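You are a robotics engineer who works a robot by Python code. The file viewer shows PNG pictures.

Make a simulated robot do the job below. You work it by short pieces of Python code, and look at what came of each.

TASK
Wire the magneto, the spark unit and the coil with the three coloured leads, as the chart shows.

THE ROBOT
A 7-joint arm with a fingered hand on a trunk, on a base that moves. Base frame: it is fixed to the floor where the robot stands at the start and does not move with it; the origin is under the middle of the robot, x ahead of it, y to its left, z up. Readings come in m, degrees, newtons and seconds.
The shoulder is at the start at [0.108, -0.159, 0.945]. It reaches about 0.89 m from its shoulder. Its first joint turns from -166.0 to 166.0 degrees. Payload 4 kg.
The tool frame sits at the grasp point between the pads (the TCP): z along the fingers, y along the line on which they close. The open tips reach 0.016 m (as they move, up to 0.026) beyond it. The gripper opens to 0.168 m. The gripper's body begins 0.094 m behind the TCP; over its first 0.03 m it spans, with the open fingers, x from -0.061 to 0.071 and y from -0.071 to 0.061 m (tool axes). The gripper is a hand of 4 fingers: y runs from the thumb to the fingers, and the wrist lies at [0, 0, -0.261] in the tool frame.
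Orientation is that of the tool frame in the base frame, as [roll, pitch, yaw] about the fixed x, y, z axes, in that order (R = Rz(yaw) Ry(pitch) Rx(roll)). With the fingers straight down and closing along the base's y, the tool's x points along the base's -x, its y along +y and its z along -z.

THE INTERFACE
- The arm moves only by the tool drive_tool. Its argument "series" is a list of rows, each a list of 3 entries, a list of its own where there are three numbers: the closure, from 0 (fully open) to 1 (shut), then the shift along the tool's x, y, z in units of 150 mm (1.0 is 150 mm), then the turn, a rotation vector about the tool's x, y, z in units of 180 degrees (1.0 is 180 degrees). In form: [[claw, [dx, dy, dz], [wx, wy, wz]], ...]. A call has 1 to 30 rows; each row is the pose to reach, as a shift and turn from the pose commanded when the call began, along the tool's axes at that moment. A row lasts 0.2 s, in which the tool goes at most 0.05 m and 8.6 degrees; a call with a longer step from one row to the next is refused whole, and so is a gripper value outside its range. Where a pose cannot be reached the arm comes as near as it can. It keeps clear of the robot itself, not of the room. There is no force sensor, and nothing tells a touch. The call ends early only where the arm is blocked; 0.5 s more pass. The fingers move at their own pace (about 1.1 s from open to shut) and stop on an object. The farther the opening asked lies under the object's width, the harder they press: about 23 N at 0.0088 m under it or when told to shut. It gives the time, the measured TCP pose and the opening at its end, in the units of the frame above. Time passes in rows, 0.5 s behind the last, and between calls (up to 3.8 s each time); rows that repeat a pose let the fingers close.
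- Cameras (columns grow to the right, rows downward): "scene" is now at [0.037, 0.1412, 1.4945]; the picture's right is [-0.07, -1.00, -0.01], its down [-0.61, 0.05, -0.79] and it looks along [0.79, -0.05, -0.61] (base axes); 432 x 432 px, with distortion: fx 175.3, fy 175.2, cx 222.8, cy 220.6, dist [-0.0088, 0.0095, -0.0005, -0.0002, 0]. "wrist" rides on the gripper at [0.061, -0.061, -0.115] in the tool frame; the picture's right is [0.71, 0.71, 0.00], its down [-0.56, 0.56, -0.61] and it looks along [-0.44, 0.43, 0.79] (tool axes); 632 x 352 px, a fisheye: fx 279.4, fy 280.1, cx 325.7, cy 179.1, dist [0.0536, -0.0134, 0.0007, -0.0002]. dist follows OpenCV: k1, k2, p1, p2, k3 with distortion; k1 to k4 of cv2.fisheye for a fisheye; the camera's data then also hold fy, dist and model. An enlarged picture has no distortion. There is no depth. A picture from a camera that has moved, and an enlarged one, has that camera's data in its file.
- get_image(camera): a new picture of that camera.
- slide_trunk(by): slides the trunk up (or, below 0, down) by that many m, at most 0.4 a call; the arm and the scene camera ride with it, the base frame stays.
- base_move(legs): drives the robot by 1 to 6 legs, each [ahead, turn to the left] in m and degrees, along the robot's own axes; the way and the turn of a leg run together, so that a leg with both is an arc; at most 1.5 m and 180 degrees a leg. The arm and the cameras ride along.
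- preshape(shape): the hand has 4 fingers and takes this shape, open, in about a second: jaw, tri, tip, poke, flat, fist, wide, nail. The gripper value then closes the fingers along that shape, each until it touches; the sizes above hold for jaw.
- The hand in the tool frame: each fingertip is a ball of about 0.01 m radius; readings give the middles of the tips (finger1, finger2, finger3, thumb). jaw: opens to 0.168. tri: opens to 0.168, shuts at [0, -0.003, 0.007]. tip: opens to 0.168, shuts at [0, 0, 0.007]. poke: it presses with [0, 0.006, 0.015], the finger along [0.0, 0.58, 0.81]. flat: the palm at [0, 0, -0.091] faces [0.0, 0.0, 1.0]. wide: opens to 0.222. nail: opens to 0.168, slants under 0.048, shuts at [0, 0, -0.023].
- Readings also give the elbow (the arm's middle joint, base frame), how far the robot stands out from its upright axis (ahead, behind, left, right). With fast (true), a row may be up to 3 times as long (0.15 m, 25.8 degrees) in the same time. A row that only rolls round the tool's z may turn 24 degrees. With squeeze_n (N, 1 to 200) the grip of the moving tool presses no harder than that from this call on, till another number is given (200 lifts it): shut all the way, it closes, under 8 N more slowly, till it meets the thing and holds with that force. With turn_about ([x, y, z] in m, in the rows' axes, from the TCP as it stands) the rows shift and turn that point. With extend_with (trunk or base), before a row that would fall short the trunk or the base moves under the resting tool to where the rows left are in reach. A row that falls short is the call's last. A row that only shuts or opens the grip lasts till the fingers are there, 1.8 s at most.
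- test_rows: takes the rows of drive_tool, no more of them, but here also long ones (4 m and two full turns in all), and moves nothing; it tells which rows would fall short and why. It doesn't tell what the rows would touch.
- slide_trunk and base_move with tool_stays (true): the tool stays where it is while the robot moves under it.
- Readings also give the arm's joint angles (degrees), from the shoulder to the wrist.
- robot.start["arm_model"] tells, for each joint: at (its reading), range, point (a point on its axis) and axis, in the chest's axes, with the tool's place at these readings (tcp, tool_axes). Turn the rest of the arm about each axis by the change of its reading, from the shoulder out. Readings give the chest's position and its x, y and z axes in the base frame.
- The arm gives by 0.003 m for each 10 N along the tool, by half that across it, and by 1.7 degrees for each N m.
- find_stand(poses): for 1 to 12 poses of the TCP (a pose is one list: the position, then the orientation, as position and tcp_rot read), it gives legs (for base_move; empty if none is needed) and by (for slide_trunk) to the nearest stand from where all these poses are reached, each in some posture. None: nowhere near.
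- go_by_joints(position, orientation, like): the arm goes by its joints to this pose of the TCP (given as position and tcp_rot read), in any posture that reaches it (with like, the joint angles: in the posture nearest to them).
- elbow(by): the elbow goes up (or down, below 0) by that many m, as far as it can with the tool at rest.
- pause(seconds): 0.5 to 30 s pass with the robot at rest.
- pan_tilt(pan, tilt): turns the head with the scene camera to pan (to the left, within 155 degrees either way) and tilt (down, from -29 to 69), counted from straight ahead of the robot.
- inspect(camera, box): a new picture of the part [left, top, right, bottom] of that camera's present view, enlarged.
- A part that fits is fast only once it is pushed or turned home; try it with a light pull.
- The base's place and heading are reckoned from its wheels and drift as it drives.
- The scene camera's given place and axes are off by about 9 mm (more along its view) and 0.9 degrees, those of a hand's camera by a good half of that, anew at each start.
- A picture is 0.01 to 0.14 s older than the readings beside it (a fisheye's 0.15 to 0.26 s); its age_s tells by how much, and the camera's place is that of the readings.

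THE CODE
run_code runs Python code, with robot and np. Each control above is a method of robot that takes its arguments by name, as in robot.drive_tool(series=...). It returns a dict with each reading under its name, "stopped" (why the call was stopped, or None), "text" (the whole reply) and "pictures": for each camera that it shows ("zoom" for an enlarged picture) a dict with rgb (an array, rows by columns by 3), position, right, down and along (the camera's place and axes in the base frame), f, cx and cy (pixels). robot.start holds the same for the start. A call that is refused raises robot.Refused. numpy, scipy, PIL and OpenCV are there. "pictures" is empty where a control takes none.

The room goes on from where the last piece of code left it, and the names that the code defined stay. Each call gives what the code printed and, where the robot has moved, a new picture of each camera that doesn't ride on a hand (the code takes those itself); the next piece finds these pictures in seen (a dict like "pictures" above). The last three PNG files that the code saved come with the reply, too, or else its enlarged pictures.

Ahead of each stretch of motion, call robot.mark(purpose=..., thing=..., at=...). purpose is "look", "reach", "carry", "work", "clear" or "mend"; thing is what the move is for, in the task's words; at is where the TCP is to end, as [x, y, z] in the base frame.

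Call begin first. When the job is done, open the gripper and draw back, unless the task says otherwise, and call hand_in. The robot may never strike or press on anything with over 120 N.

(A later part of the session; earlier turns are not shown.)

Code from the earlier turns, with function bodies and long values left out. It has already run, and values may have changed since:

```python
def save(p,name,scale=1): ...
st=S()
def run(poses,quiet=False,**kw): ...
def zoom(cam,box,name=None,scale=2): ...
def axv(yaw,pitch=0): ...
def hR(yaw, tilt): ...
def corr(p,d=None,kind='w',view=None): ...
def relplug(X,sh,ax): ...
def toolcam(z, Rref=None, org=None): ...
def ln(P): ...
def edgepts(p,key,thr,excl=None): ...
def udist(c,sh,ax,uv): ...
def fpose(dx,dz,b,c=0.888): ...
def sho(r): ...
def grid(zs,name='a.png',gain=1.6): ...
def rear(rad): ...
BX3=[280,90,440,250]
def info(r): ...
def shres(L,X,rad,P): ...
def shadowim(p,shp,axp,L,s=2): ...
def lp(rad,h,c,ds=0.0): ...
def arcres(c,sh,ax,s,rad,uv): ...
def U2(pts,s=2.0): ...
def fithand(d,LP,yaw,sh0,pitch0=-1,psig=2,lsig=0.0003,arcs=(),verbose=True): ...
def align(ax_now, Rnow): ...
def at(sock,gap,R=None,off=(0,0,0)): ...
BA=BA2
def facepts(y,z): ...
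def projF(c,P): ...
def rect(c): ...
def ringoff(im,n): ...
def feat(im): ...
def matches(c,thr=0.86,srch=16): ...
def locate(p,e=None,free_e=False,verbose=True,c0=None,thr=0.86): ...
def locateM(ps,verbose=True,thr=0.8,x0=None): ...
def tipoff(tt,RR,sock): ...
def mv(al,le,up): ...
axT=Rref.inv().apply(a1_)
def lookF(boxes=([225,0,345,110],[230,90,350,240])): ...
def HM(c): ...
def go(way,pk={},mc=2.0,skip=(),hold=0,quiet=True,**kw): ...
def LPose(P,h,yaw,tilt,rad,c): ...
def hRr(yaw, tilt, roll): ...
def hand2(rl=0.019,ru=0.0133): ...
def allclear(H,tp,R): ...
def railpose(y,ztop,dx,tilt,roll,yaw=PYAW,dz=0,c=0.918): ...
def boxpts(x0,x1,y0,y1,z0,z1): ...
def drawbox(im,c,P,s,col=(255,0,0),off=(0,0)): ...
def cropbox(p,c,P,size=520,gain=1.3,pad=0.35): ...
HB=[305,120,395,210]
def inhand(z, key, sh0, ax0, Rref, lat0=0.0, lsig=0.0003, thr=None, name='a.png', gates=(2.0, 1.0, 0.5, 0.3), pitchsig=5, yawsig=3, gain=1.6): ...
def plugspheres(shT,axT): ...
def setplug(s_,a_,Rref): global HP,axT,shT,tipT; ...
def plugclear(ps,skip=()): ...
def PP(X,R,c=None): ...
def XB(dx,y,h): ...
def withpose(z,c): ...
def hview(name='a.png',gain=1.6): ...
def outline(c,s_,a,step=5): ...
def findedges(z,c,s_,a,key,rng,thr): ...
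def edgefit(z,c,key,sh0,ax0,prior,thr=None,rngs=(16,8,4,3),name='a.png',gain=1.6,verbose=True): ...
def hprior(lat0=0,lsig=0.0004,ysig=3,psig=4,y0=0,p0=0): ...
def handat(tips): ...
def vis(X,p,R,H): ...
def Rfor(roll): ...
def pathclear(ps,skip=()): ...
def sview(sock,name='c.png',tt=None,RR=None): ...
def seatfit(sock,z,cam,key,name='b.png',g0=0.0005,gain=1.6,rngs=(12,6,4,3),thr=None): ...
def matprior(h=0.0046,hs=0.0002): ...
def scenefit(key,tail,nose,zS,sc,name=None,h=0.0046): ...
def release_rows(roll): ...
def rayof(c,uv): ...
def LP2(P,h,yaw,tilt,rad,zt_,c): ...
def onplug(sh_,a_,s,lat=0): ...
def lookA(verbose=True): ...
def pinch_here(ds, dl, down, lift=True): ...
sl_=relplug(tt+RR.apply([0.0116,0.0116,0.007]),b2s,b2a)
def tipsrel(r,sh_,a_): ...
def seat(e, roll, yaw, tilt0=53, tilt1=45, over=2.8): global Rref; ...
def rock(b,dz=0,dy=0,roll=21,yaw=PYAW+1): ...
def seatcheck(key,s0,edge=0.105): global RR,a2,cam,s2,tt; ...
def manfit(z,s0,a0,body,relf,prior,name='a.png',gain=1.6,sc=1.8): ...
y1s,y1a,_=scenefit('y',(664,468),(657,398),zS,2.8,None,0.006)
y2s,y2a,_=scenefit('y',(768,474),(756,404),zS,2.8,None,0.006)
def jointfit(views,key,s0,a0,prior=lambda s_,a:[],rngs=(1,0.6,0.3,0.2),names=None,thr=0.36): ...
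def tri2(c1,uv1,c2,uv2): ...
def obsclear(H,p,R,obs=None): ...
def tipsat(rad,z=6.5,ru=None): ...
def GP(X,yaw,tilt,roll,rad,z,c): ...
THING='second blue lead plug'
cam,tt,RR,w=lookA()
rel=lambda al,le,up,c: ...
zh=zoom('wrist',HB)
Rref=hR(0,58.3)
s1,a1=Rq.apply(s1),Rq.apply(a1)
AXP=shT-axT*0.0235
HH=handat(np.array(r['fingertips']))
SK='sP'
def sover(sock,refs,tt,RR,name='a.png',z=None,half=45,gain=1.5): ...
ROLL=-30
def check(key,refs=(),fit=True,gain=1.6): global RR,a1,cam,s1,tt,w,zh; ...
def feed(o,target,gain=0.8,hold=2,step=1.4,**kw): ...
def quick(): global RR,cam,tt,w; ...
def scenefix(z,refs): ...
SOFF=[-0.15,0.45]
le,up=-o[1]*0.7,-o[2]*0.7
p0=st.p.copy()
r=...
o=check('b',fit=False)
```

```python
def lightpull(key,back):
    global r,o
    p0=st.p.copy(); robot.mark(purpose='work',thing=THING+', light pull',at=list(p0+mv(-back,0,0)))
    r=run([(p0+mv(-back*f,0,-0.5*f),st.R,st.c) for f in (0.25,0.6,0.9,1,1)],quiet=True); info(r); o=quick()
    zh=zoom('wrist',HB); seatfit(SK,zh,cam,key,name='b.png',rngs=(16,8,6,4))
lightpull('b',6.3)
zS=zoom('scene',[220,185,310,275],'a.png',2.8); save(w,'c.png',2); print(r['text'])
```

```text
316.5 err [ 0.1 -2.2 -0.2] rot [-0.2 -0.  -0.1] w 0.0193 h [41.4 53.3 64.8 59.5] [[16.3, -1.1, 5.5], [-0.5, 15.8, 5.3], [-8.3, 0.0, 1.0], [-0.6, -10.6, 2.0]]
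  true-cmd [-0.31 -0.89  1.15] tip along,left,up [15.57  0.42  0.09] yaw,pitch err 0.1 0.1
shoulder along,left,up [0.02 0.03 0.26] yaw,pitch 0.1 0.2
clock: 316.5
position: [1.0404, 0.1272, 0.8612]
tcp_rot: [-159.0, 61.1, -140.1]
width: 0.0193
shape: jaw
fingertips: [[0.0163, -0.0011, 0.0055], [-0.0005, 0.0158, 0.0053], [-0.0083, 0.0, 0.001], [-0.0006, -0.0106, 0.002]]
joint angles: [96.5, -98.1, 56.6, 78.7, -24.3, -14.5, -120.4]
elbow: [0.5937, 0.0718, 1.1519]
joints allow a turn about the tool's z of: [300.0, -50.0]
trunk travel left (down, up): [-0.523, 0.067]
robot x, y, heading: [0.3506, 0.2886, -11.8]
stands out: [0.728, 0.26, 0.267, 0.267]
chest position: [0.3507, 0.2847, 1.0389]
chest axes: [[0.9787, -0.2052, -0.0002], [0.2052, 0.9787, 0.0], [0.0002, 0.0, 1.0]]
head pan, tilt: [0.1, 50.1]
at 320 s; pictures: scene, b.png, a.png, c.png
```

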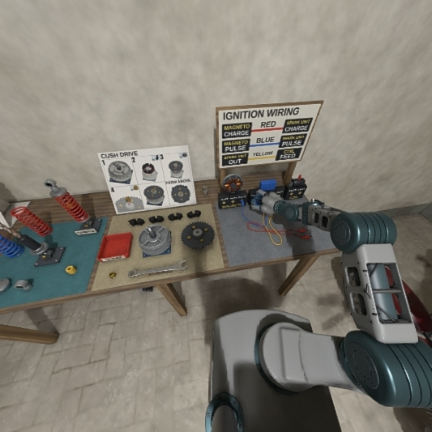

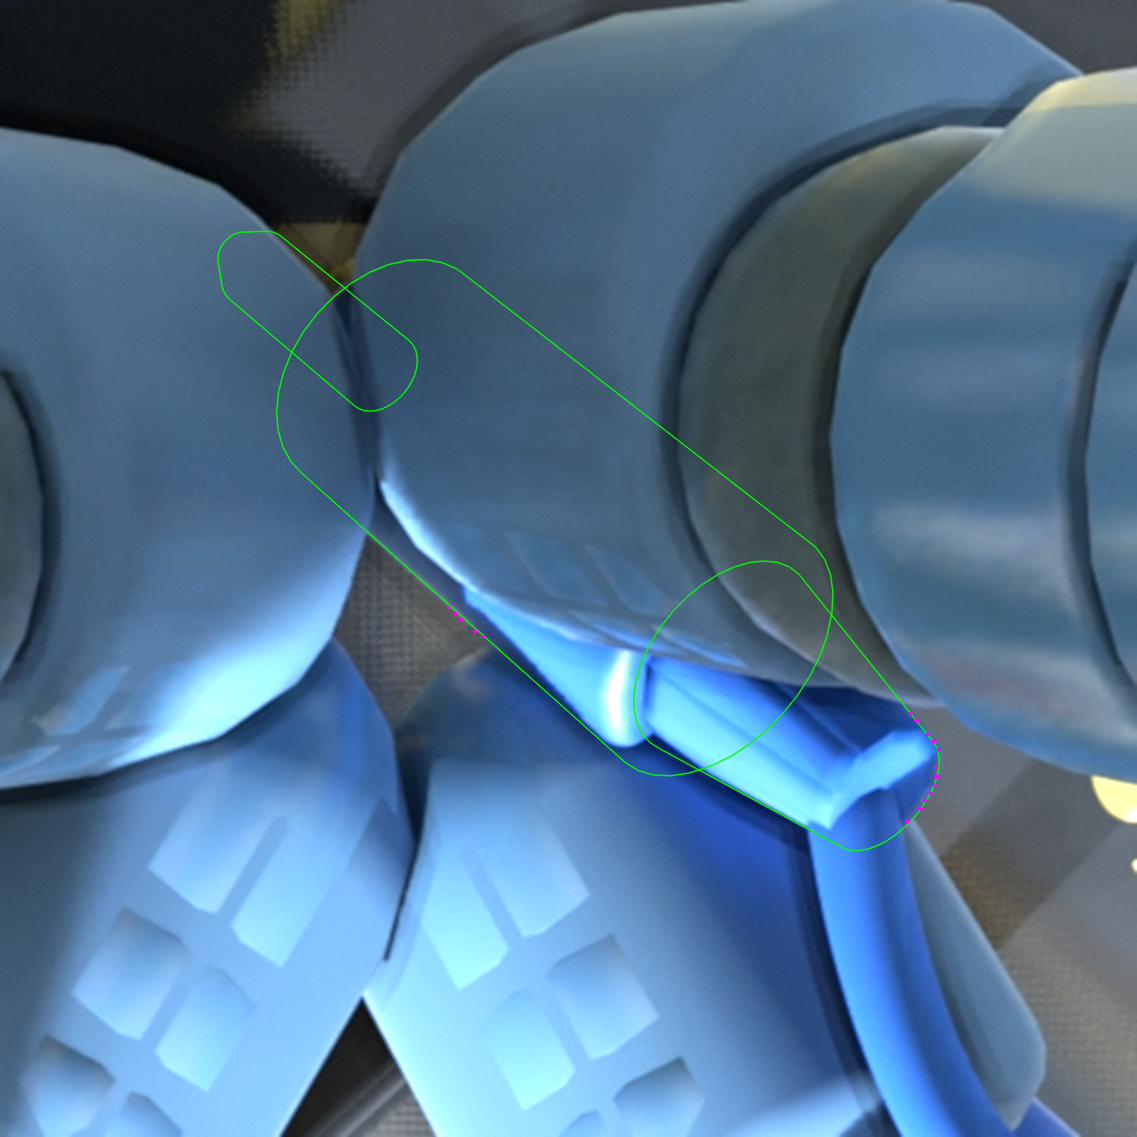

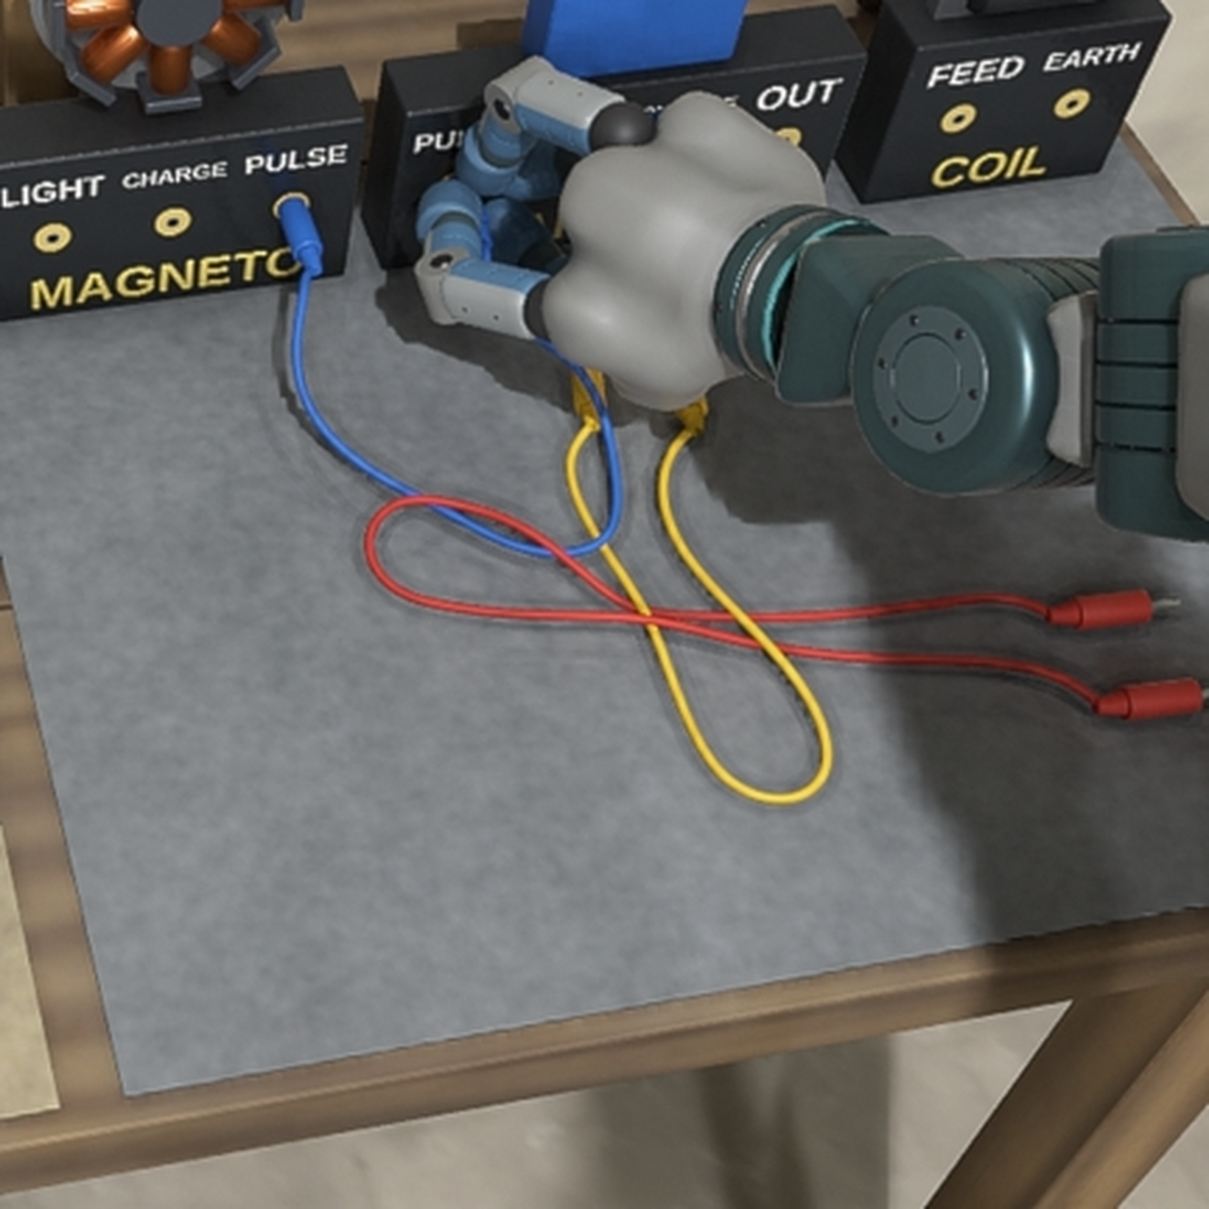

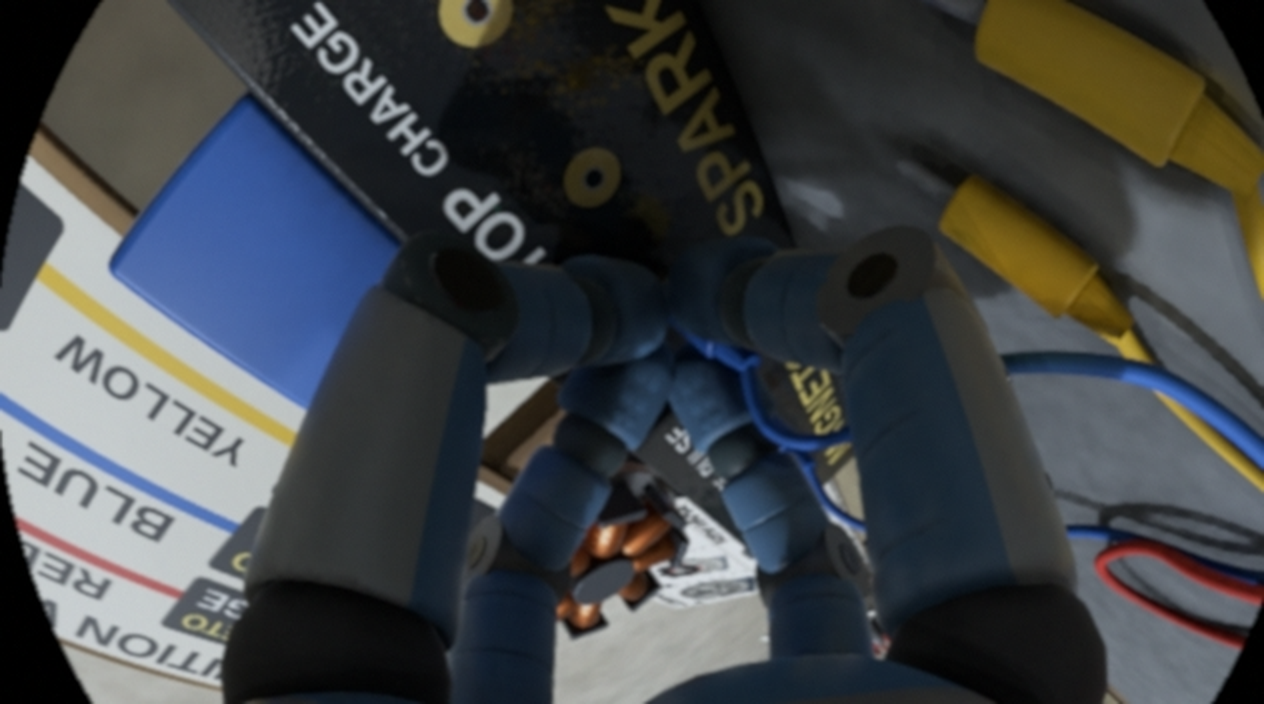

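```python
HOLD=None; rows,up=release_rows(ROLL)
robot.mark(purpose='clear',thing='blue lead plug in spark unit PULSE',at=list(rows[-1][0]))
r=run(rows,quiet=True,squeeze_n=200); info(r)
THING='yellow lead plug'; OFF=np.array([-0.0005,-0.0008,0.001]); YW=-12
hov=LP2(onplug(y2s,y2a,20),42,YW,50,23,6.5,0.83)
if r['width']>0.026:
    robot.mark(purpose='reach',thing=THING,at=list(hov[0]))
    r=go([(st.p+mv(-12,0,0)+up*0.026,hRr(-2,57,-24),0.83),(hov[0]+[0.012,0.010,0.030],hRr(-9,52,-6),0.83),hov],pk=dict(v=0.016),hold=2,mc=0)
cam,tt,RR,w=lookA(); save(w,'c.png',2.2); zS=zoom('scene',[220,185,310,275],'a.png',2.8)
```

```text
322.0 err [-0.8 -1.9 -0.7] rot [-0.2 -0.   0.1] w 0.0301 h [40.3 57.3 82.2 65.5] [[23.8, 0.2, 7.2], [-0.4, 24.1, 7.4], [-24.0, -0.3, 7.2], [0.1, -24.7, 6.8]]
rows 9 clearance (np.float64(10.1), 'sp', 0)
324.5 err [-1.1 -2.  -0.2] rot [ 0.1  0.1 -0.3] w 0.0287 h [39.8 39.8 65.9 66. ] [[23.8, 0.2, 7.2], [-0.4, 24.1, 7.4], [-24.0, -0.3, 7.2], [0.5, -24.0, 6.4]]
n 36 rings 3 y -0.016 0.3 shift [ 1.76 -0.64 -0.57] sd [0.29 0.21 0.34] rot [0.2  0.09 0.09] rms 0.84
true-cmd [ 0.77 -1.5  -1.43] [ 0.21  0.19 -0.18]
at 325 s; pictures: scene, c.png, a.png
```

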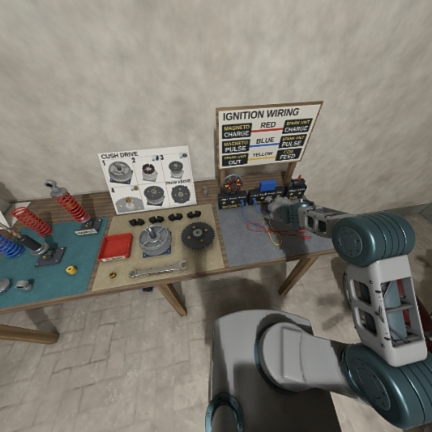

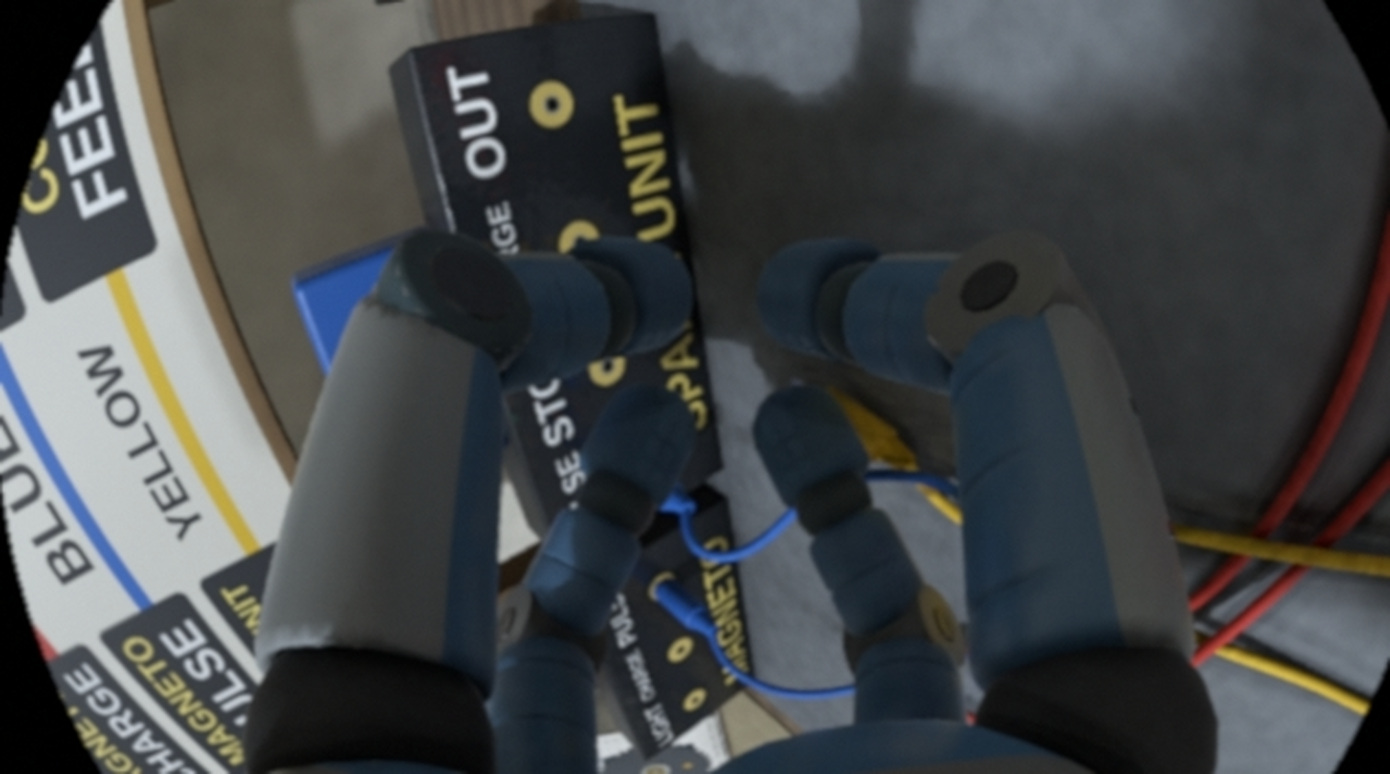

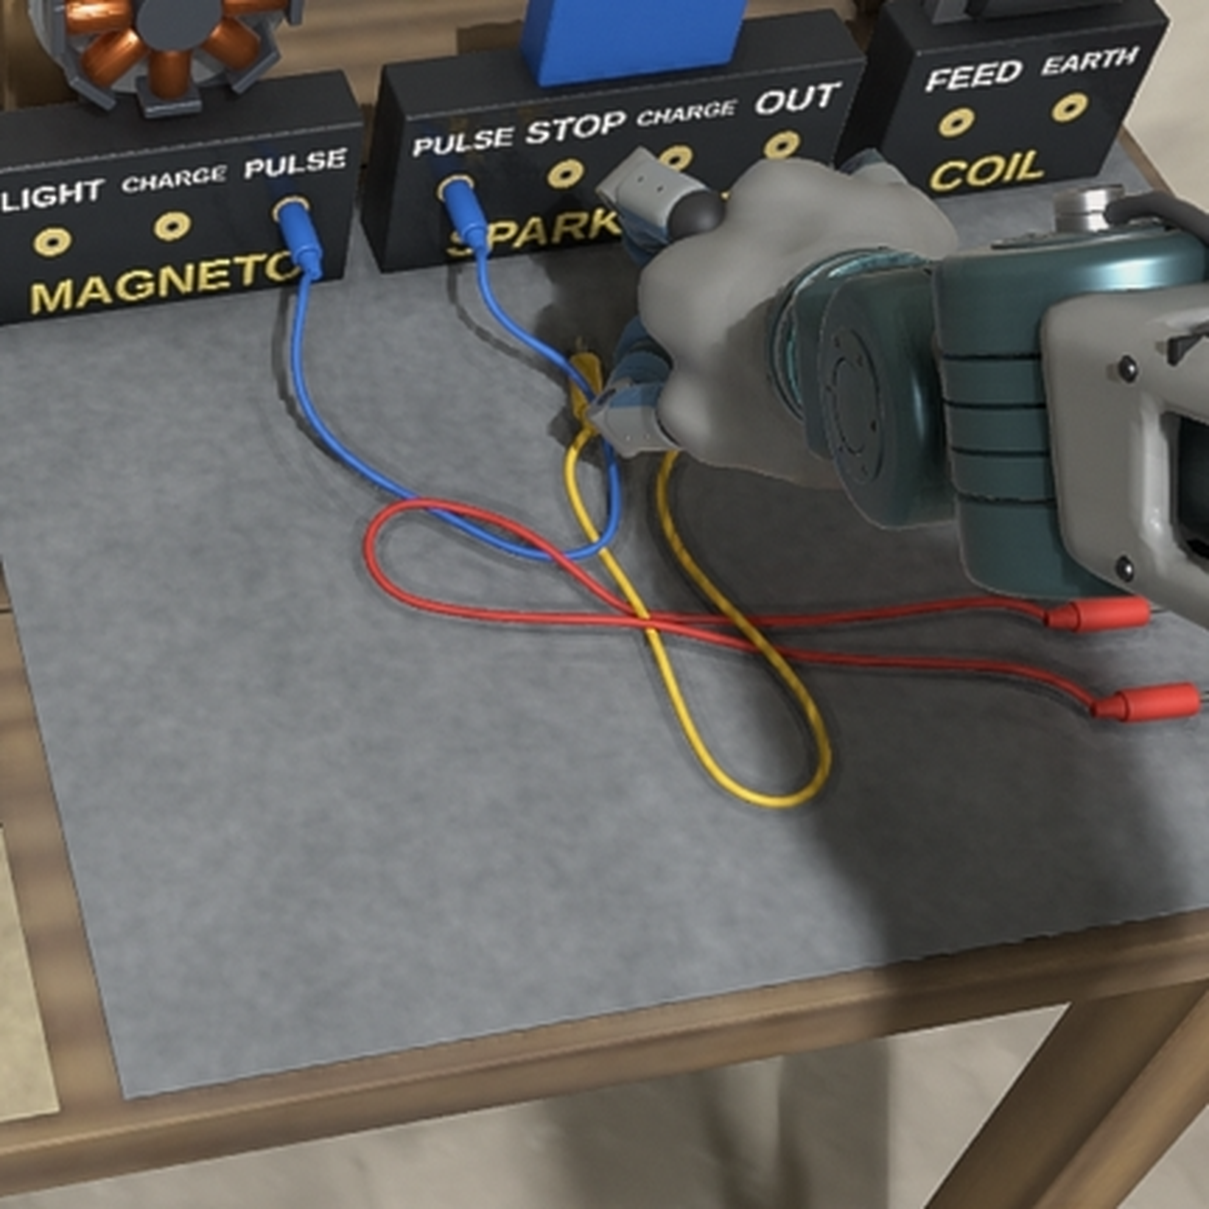

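```python
y2s=np.array([0.9818,0.0627,0.8092]); y2a=axv(-13.4,0); YW=-13.4; TB=50; OFF=np.array([0.0,-0.001,0.0]); OBS={'y1':(y1s,y1a)}
def land(s_,a_,key,s=22.3,h=14.5,via=True):
    global r,cam,tt,RR,w,zh,sl_
    P=onplug(s_,a_,s); way=([LP2(P,h+11,YW,TB,23.3,6.7,0.835)] if via else [])+[LP2(P,h,YW,TB,23.3,6.7,0.835)]
    print(obsclear(handat(tipsat(23.3)),*LP2(P,9.5,YW,TB,23.3,6.7,0.835)[:2]))
    robot.mark(purpose='reach',thing=THING,at=list(LP2(P,9,YW,TB,18.3,5,0)[0]))
    r=go(way,pk=dict(v=0.009),skip=('table',),hold=2)
    cam,tt,RR,w=lookA(); zh=zoom('wrist',BX3)
    s_,a_=edgefit(zh,withpose(zh,cam),key,s_,a_,matprior(0.0061),rngs=(20,10,6,4),name='a.png'); save(w,'b.png',2)
    sl_=relplug(tt+RR.apply([0.0116,0.0116,0.007]),s_,a_); print('mid',sl_.round(1)); return s_,a_
y2s,y2a=land(y2s,y2a,'y')
```

```text
{'y1': 2.4}
rows 6 clearance (np.float64(56.6), 'sp', 0)
326.2 err [-0.1 -1.3  0.2] rot [ 0.1  0.1 -0.2] w 0.0274 h [14.  14.7 40.1 40.1] [[23.8, 0.2, 7.2], [-0.1, 23.0, 7.1], [-24.0, -0.3, 7.2], [-0.6, -22.9, 6.6]]
n 28 rings 3 y -0.016 0.3 shift [ 0.52 -0.66  1.04] sd [0.33 0.22 0.39] rot [0.08 0.22 0.19] rms 0.83
true-cmd [-0.07 -1.06  0.32] [0.2  0.34 0.01]
sh [982.06  62.26 809.45] yaw,pitch [-12.9   0.1] sd [0.22 0.14 0.17 0.3  0.27] n 58 rms 0.057 tip [995.12  59.26 809.48] s23 [959.64  67.41 809.41]
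mid [22.5  0.5  8.5]
at 326 s; pictures: scene, a.png, b.png
```

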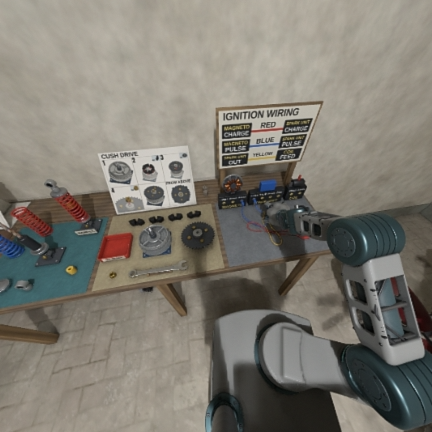

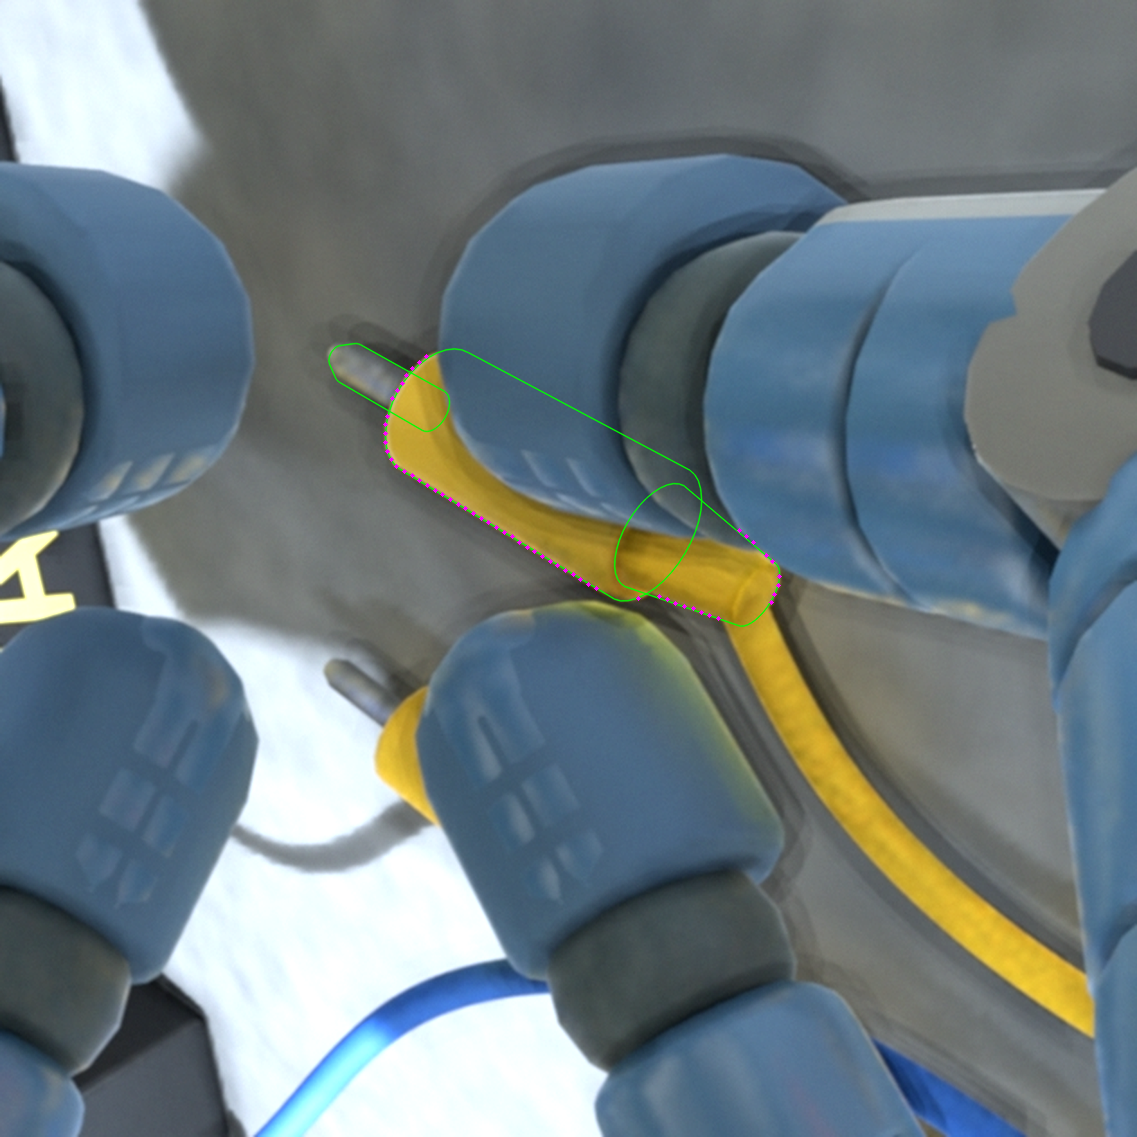

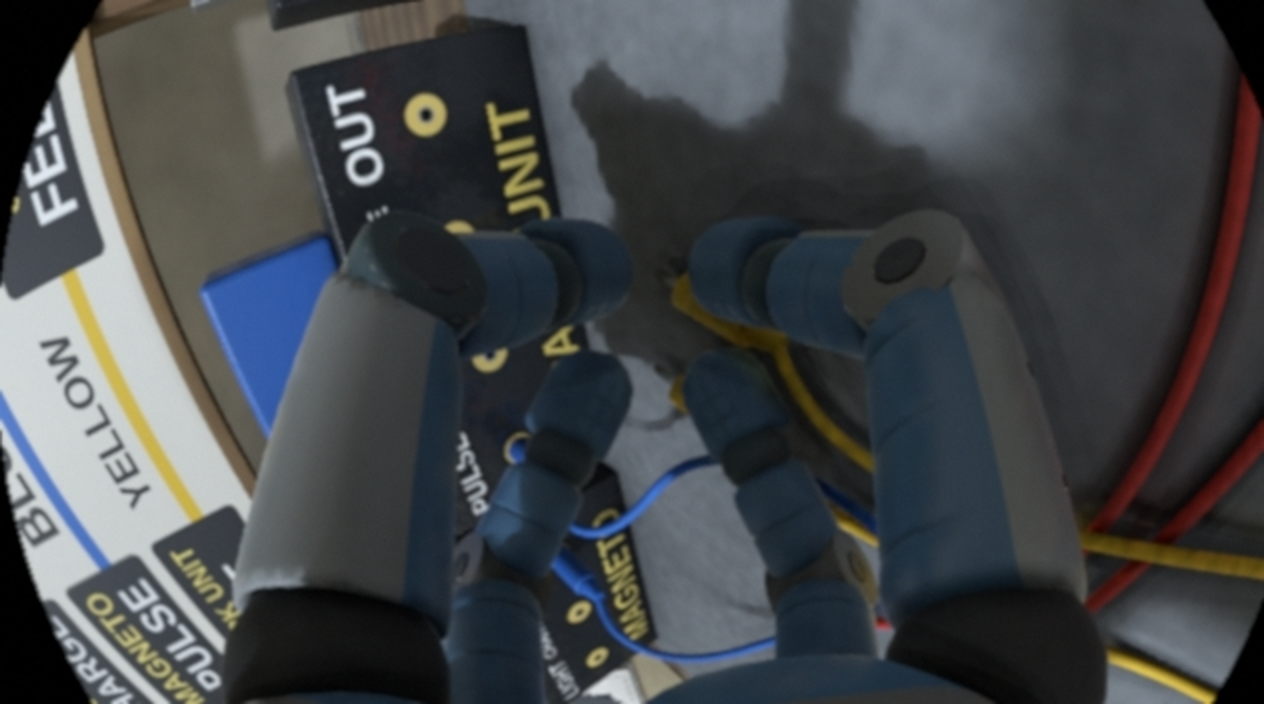

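```python
def pinch(key,s_goal=22.0,extra=0.0):
    global r,s1,a1,Rref,zh,AXP,HH,HOLD,rel
    p0=st.p.copy(); R0=st.R; a0=axv(YW,0); al=sl_[0]+0.4-s_goal; le=-sl_[1]+0.35; D=sl_[2]+3.2+extra
    rel=lambda al,le,up,c:(p0+(a0*al+np.cross([0,0,1],a0)*le+np.array([0,0,up]))*1e-3,R0,c)
    r=run([rel(al*0.7,le*0.75,-(D-9),0.835),rel(al,le,-(D-6),0.84),rel(al,le,-(D-3.5),0.858),rel(al,le,-(D-2),0.858)],quiet=True,squeeze_n=200); info(r)
    r=run([rel(al,le,-(D-0.7),0.89),rel(al,le,-D,0.918)],quiet=True,squeeze_n=4); info(r); zs=[zoom('wrist',BX3)]
    robot.mark(purpose='carry',thing=THING,at=list(rel(al,le,13.5-D,0)[0]))
    r=run([rel(al,le,u-D,0.918) for u in (1.7,3.9,6.7,10.3,13.5)],quiet=True); info(r); zs.append(zoom('wrist',BX3)); grid(zs,'b.png',1.2)
    Rref=hR(0,TB); zh=zoom('wrist',HB); LP=Rref.apply(np.mean(r['fingertips'][:2],axis=0)); print('lower pair',LP*1e3)
    try:
        s1,a1=edgefit(zh,toolcam(zh,Rref),key,Rref.apply([0.0092,0.0092,0.0055])+np.array([s_goal,-0.5,-4.5])*1e-3,axv(-0.5,0),hprior(-0.0004,0.0004,1.5,2,-0.5,0),name='a.png',rngs=(30,16,8,4,3),gain=1.2)
        setplug(s1,a1,Rref); AXP=shT-axT*s_goal*1e-3; HH=handat(np.array(r['fingertips'])); HOLD=np.vstack([HH,HP])
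    except Exception as e: print('no fit',e)
pinch('y')
```

```text
327.5 err [-0.7  0.1  1.4] rot [ 0.  -0.1 -0.2] w 0.0241 h [ 9.6  9.6 29.5 30. ] [[18.3, -0.7, 6.3], [-0.5, 18.7, 5.9], [-17.9, -1.1, 6.3], [0.0, -20.4, 6.6]]
332.9 err [-1.7 -1.1  1.1] rot [ 0.  -0.1 -0.2] w 0.0187 h [ 7.3  8.4 25.1 26.1] [[18.4, 0.0, 5.6], [0.0, 16.7, 5.4], [-12.5, 0.0, 4.1], [-0.2, -15.7, 5.3]]
334.2 err [-0.5 -2.2  1.1] rot [ 0.1 -0.1 -0.5] w 0.0173 h [20.8 21.9 38.6 39.7] [[18.4, 0.0, 5.6], [0.0, 16.7, 5.4], [-12.5, 0.0, 4.1], [0.1, -15.9, 5.0]]
lower pair [ -3.7636  -0.601  -13.0417]
sh [ 18.17  -1.81 -17.88] yaw,pitch [-2.9  1.8] sd [0.31 0.24 0.24 0.5  0.56] n 70 rms 0.05 tip [ 31.54  -2.5  -17.47] s23 [ -4.79  -0.63 -18.6 ]
at 334 s; pictures: scene, b.png, a.png
```

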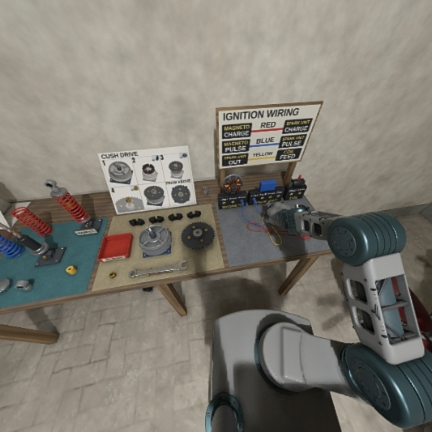

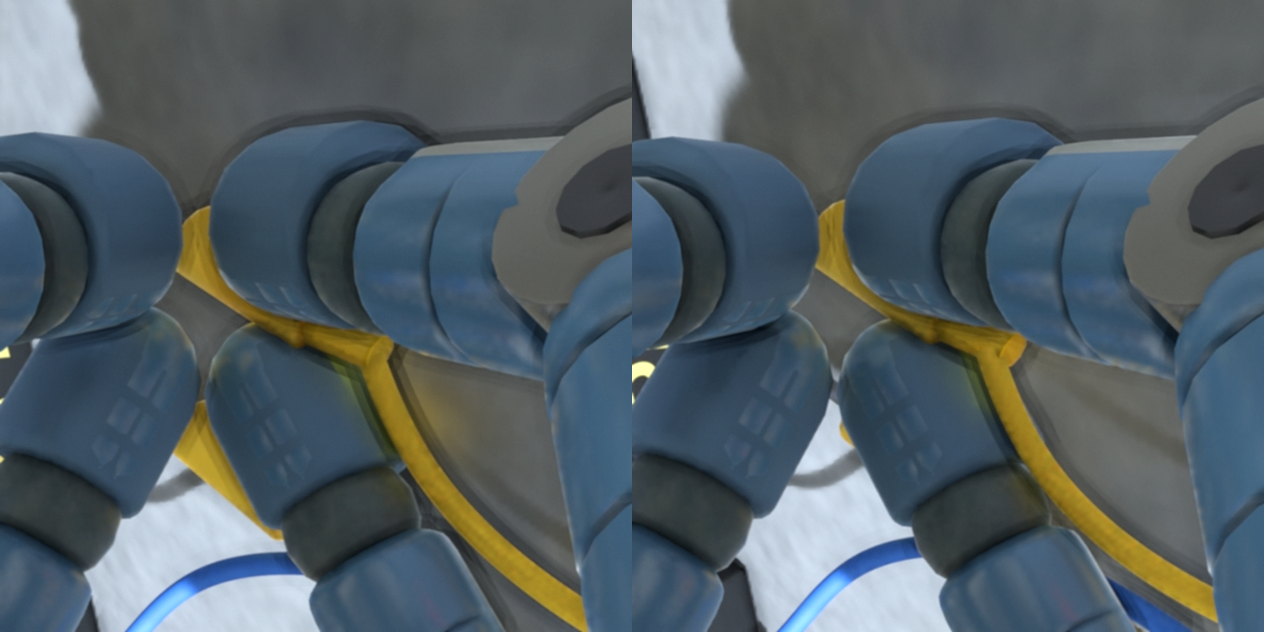

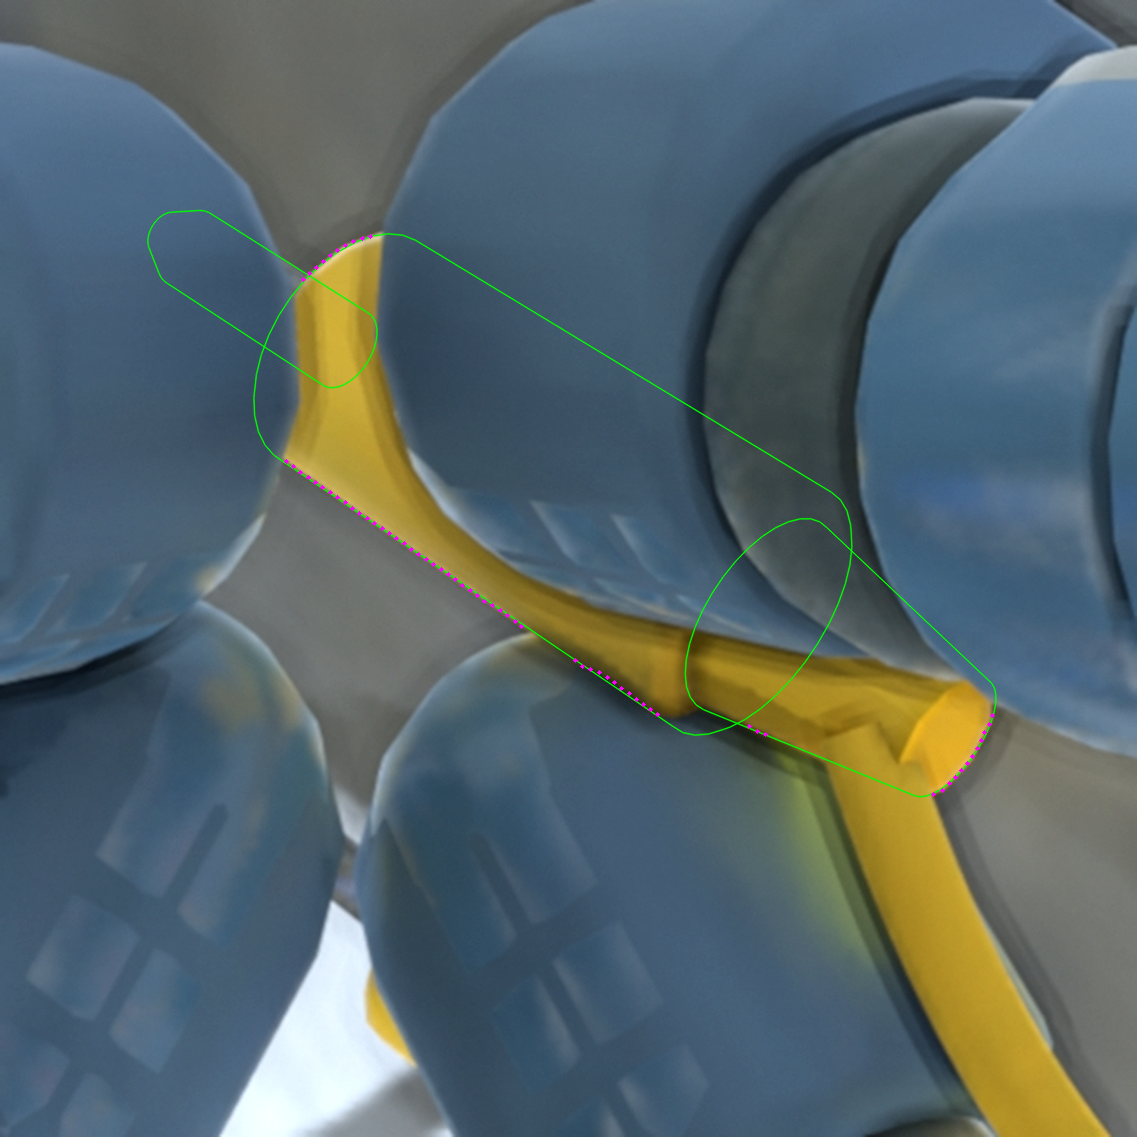

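```python
import inspect as _i
names=['st','plan','run','go','hR','hRr','at','mv','Rfor','setplug','handat','tipsat','allclear','obsclear','vis','lookA','quick','tipoff','check','feed','seatfit','lightpull','release_rows','land','pinch','edgefit','jointfit','manfit','hprior','matprior','scenefit','withpose','hview','sover','zoom','zoomat','wpic','grid','XB','PP','LP2','GP','onplug','info']
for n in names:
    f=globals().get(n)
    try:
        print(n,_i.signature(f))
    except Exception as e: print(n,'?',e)
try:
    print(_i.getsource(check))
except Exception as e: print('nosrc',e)
print(SK if 'SK' in globals() else None)
print(st())
zoom('scene',[220,185,310,275],'a.png',2.8)
```

```text
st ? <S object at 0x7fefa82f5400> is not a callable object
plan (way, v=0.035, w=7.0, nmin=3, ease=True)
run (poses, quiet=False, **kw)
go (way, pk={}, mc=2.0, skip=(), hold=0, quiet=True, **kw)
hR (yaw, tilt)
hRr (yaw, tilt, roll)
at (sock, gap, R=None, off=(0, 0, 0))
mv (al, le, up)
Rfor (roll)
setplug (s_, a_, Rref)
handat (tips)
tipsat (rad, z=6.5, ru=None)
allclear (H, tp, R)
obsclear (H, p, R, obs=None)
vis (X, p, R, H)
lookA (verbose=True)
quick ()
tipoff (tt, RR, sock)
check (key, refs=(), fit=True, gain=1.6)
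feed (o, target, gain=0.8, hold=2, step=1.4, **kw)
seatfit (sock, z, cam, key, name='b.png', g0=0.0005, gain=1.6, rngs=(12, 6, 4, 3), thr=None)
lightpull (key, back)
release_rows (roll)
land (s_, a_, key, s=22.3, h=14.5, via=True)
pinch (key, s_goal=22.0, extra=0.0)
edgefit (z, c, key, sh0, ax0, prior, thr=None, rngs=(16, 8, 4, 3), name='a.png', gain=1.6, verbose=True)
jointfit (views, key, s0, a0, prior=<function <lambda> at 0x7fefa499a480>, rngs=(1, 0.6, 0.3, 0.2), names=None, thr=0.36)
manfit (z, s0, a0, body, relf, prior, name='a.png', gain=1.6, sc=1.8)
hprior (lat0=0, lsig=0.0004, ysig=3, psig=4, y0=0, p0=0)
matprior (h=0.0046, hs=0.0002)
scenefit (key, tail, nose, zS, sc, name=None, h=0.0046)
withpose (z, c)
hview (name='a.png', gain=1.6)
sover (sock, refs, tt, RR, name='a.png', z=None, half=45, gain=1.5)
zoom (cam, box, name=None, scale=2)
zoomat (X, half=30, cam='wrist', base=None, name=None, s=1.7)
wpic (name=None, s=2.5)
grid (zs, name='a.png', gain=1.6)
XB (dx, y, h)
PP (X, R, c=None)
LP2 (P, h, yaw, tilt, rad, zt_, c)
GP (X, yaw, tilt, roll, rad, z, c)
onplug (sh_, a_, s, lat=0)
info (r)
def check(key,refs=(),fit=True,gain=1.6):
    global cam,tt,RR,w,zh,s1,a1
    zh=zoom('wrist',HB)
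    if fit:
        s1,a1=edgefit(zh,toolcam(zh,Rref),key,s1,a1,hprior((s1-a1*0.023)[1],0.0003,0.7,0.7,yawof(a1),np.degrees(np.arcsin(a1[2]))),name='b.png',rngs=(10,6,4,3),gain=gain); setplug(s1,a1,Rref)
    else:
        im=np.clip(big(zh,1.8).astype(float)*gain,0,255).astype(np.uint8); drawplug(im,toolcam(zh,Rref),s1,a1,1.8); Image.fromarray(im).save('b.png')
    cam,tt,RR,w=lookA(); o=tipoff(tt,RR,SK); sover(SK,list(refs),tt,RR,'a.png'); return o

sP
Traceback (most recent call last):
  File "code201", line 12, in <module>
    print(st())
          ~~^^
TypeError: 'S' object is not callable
at 334 s; pictures: none, as the robot has not moved
```

```python
print(vars(st).keys())
z=zoom('scene',[220,185,310,275],'a.png',2.8)
```

```text
dict_keys(['p', 'R', 'c', 'last'])
at 334 s; pictures: a.png
```

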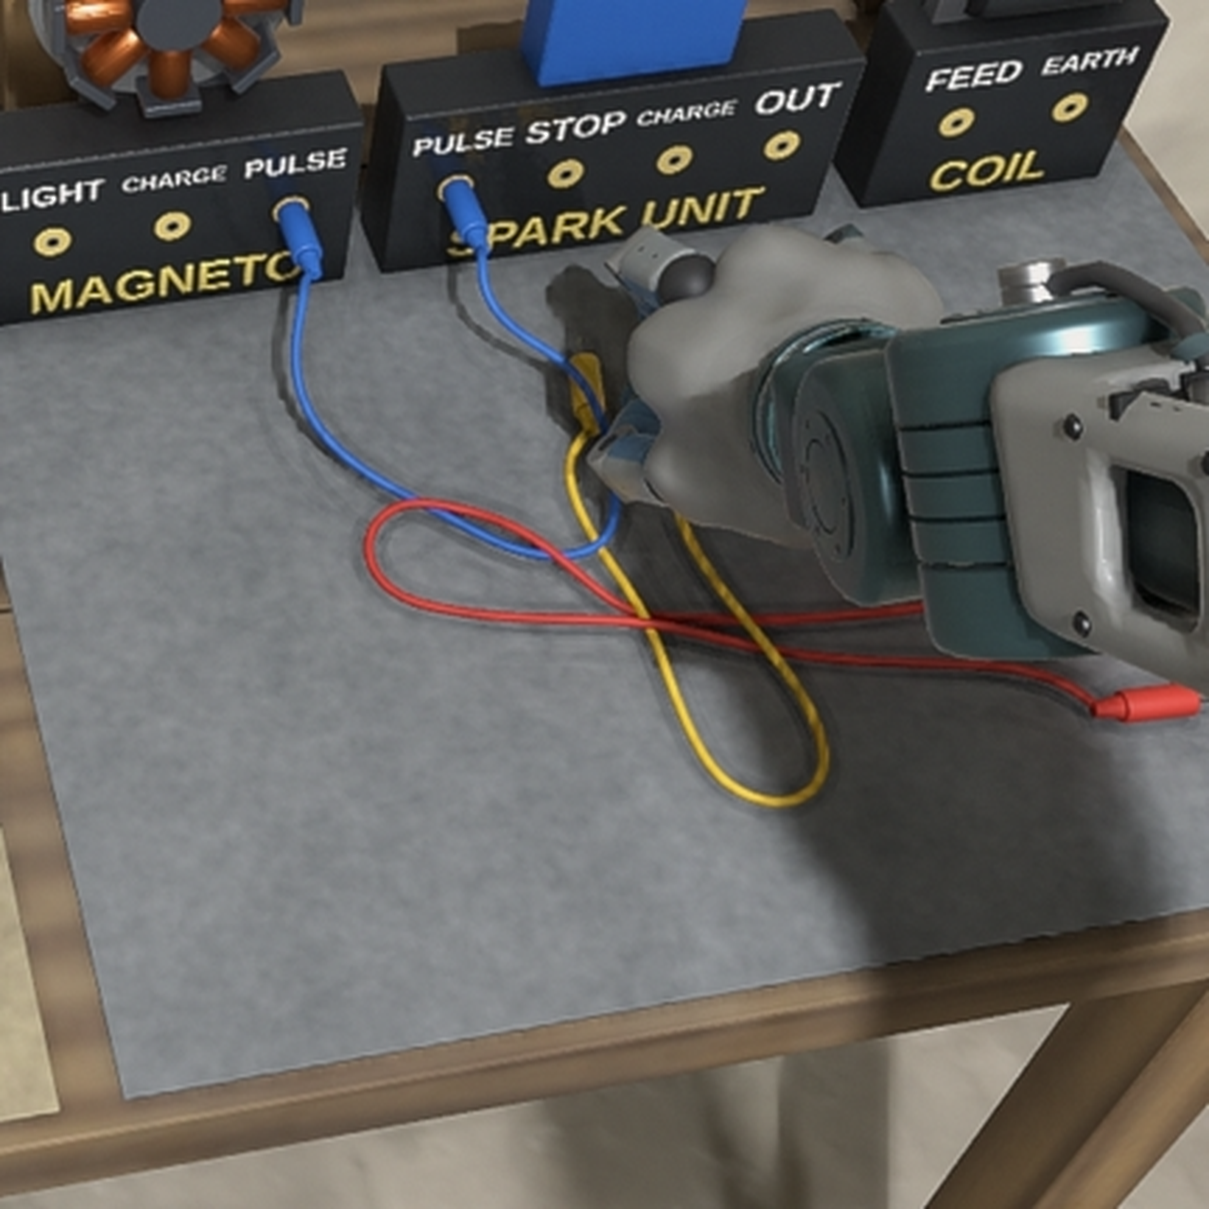

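```python
print(BA['L'], st.p, st.c, OFF, YW, TB)
print(st.last.keys())
print({k:st.last[k] for k in ('joints','width','fingertips') if k in st.last})
hview('b.png',1.3)
```

```text
{'b1e': array([0.9102, 0.2001, 0.8093]), 'b1t': array([0.9586, 0.1923, 0.8091]), 'b2e': array([0.9052, 0.1606, 0.809 ]), 'b2t': array([0.9543, 0.1544, 0.8092]), 'cE': array([ 1.0543, -0.1271,  0.8478]), 'cF': array([ 1.0553, -0.0774,  0.8478]), 'mC': array([1.0617, 0.2515, 0.8478]), 'mL': array([1.0626, 0.2996, 0.8478]), 'mP': array([1.0608, 0.2035, 0.8478]), 'magBL': array([1.0641, 0.3254, 0.8032]), 'magBR': array([1.0614, 0.1772, 0.8032]), 'r1e': array([ 0.8386, -0.0227,  0.8091]), 'r1t': array([ 0.8322, -0.0718,  0.8093]), 'r2e': array([ 0.7999, -0.0176,  0.8092]), 'r2t': array([ 0.7933, -0.0668,  0.8092]), 'sC': array([1.0577, 0.0439, 0.8478]), 'sO': array([ 1.0568, -0.0021,  0.8478]), 'sP': array([1.0595, 0.1358, 0.8478]), 'sS': array([1.0586, 0.0896, 0.8479]), 'spBL': array([1.0607, 0.161 , 0.8033]), 'y1e': array([0.9552, 0.1083, 0.8091]), 'y1t': array([1.0043, 0.0967, 0.8092]), 'y2e': array([0.9472, 0.0703, 0.8091]), 'y2t': array([0.9941, 0.0595, 0.8092])} [0.9663 0.0672 0.8365] 0.918 [ 0.    -0.001  0.   ] -13.4 50
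dict_keys(['stopped', 'text', 'clock', 'position', 'tcp_rot', 'width', 'shape', 'fingertips', 'joint angles', 'elbow', "joints allow a turn about the tool's z of", 'trunk travel left (down, up)', 'robot x, y, heading', 'stands out', 'chest position', 'chest axes', 'head pan, tilt', 'pictures'])
{'width': 0.0173, 'fingertips': [[0.0184, 0.0, 0.0056], [0.0, 0.0167, 0.0054], [-0.0125, 0.0, 0.0041], [0.0001, -0.0159, 0.005]]}
at 334 s; pictures: b.png
```

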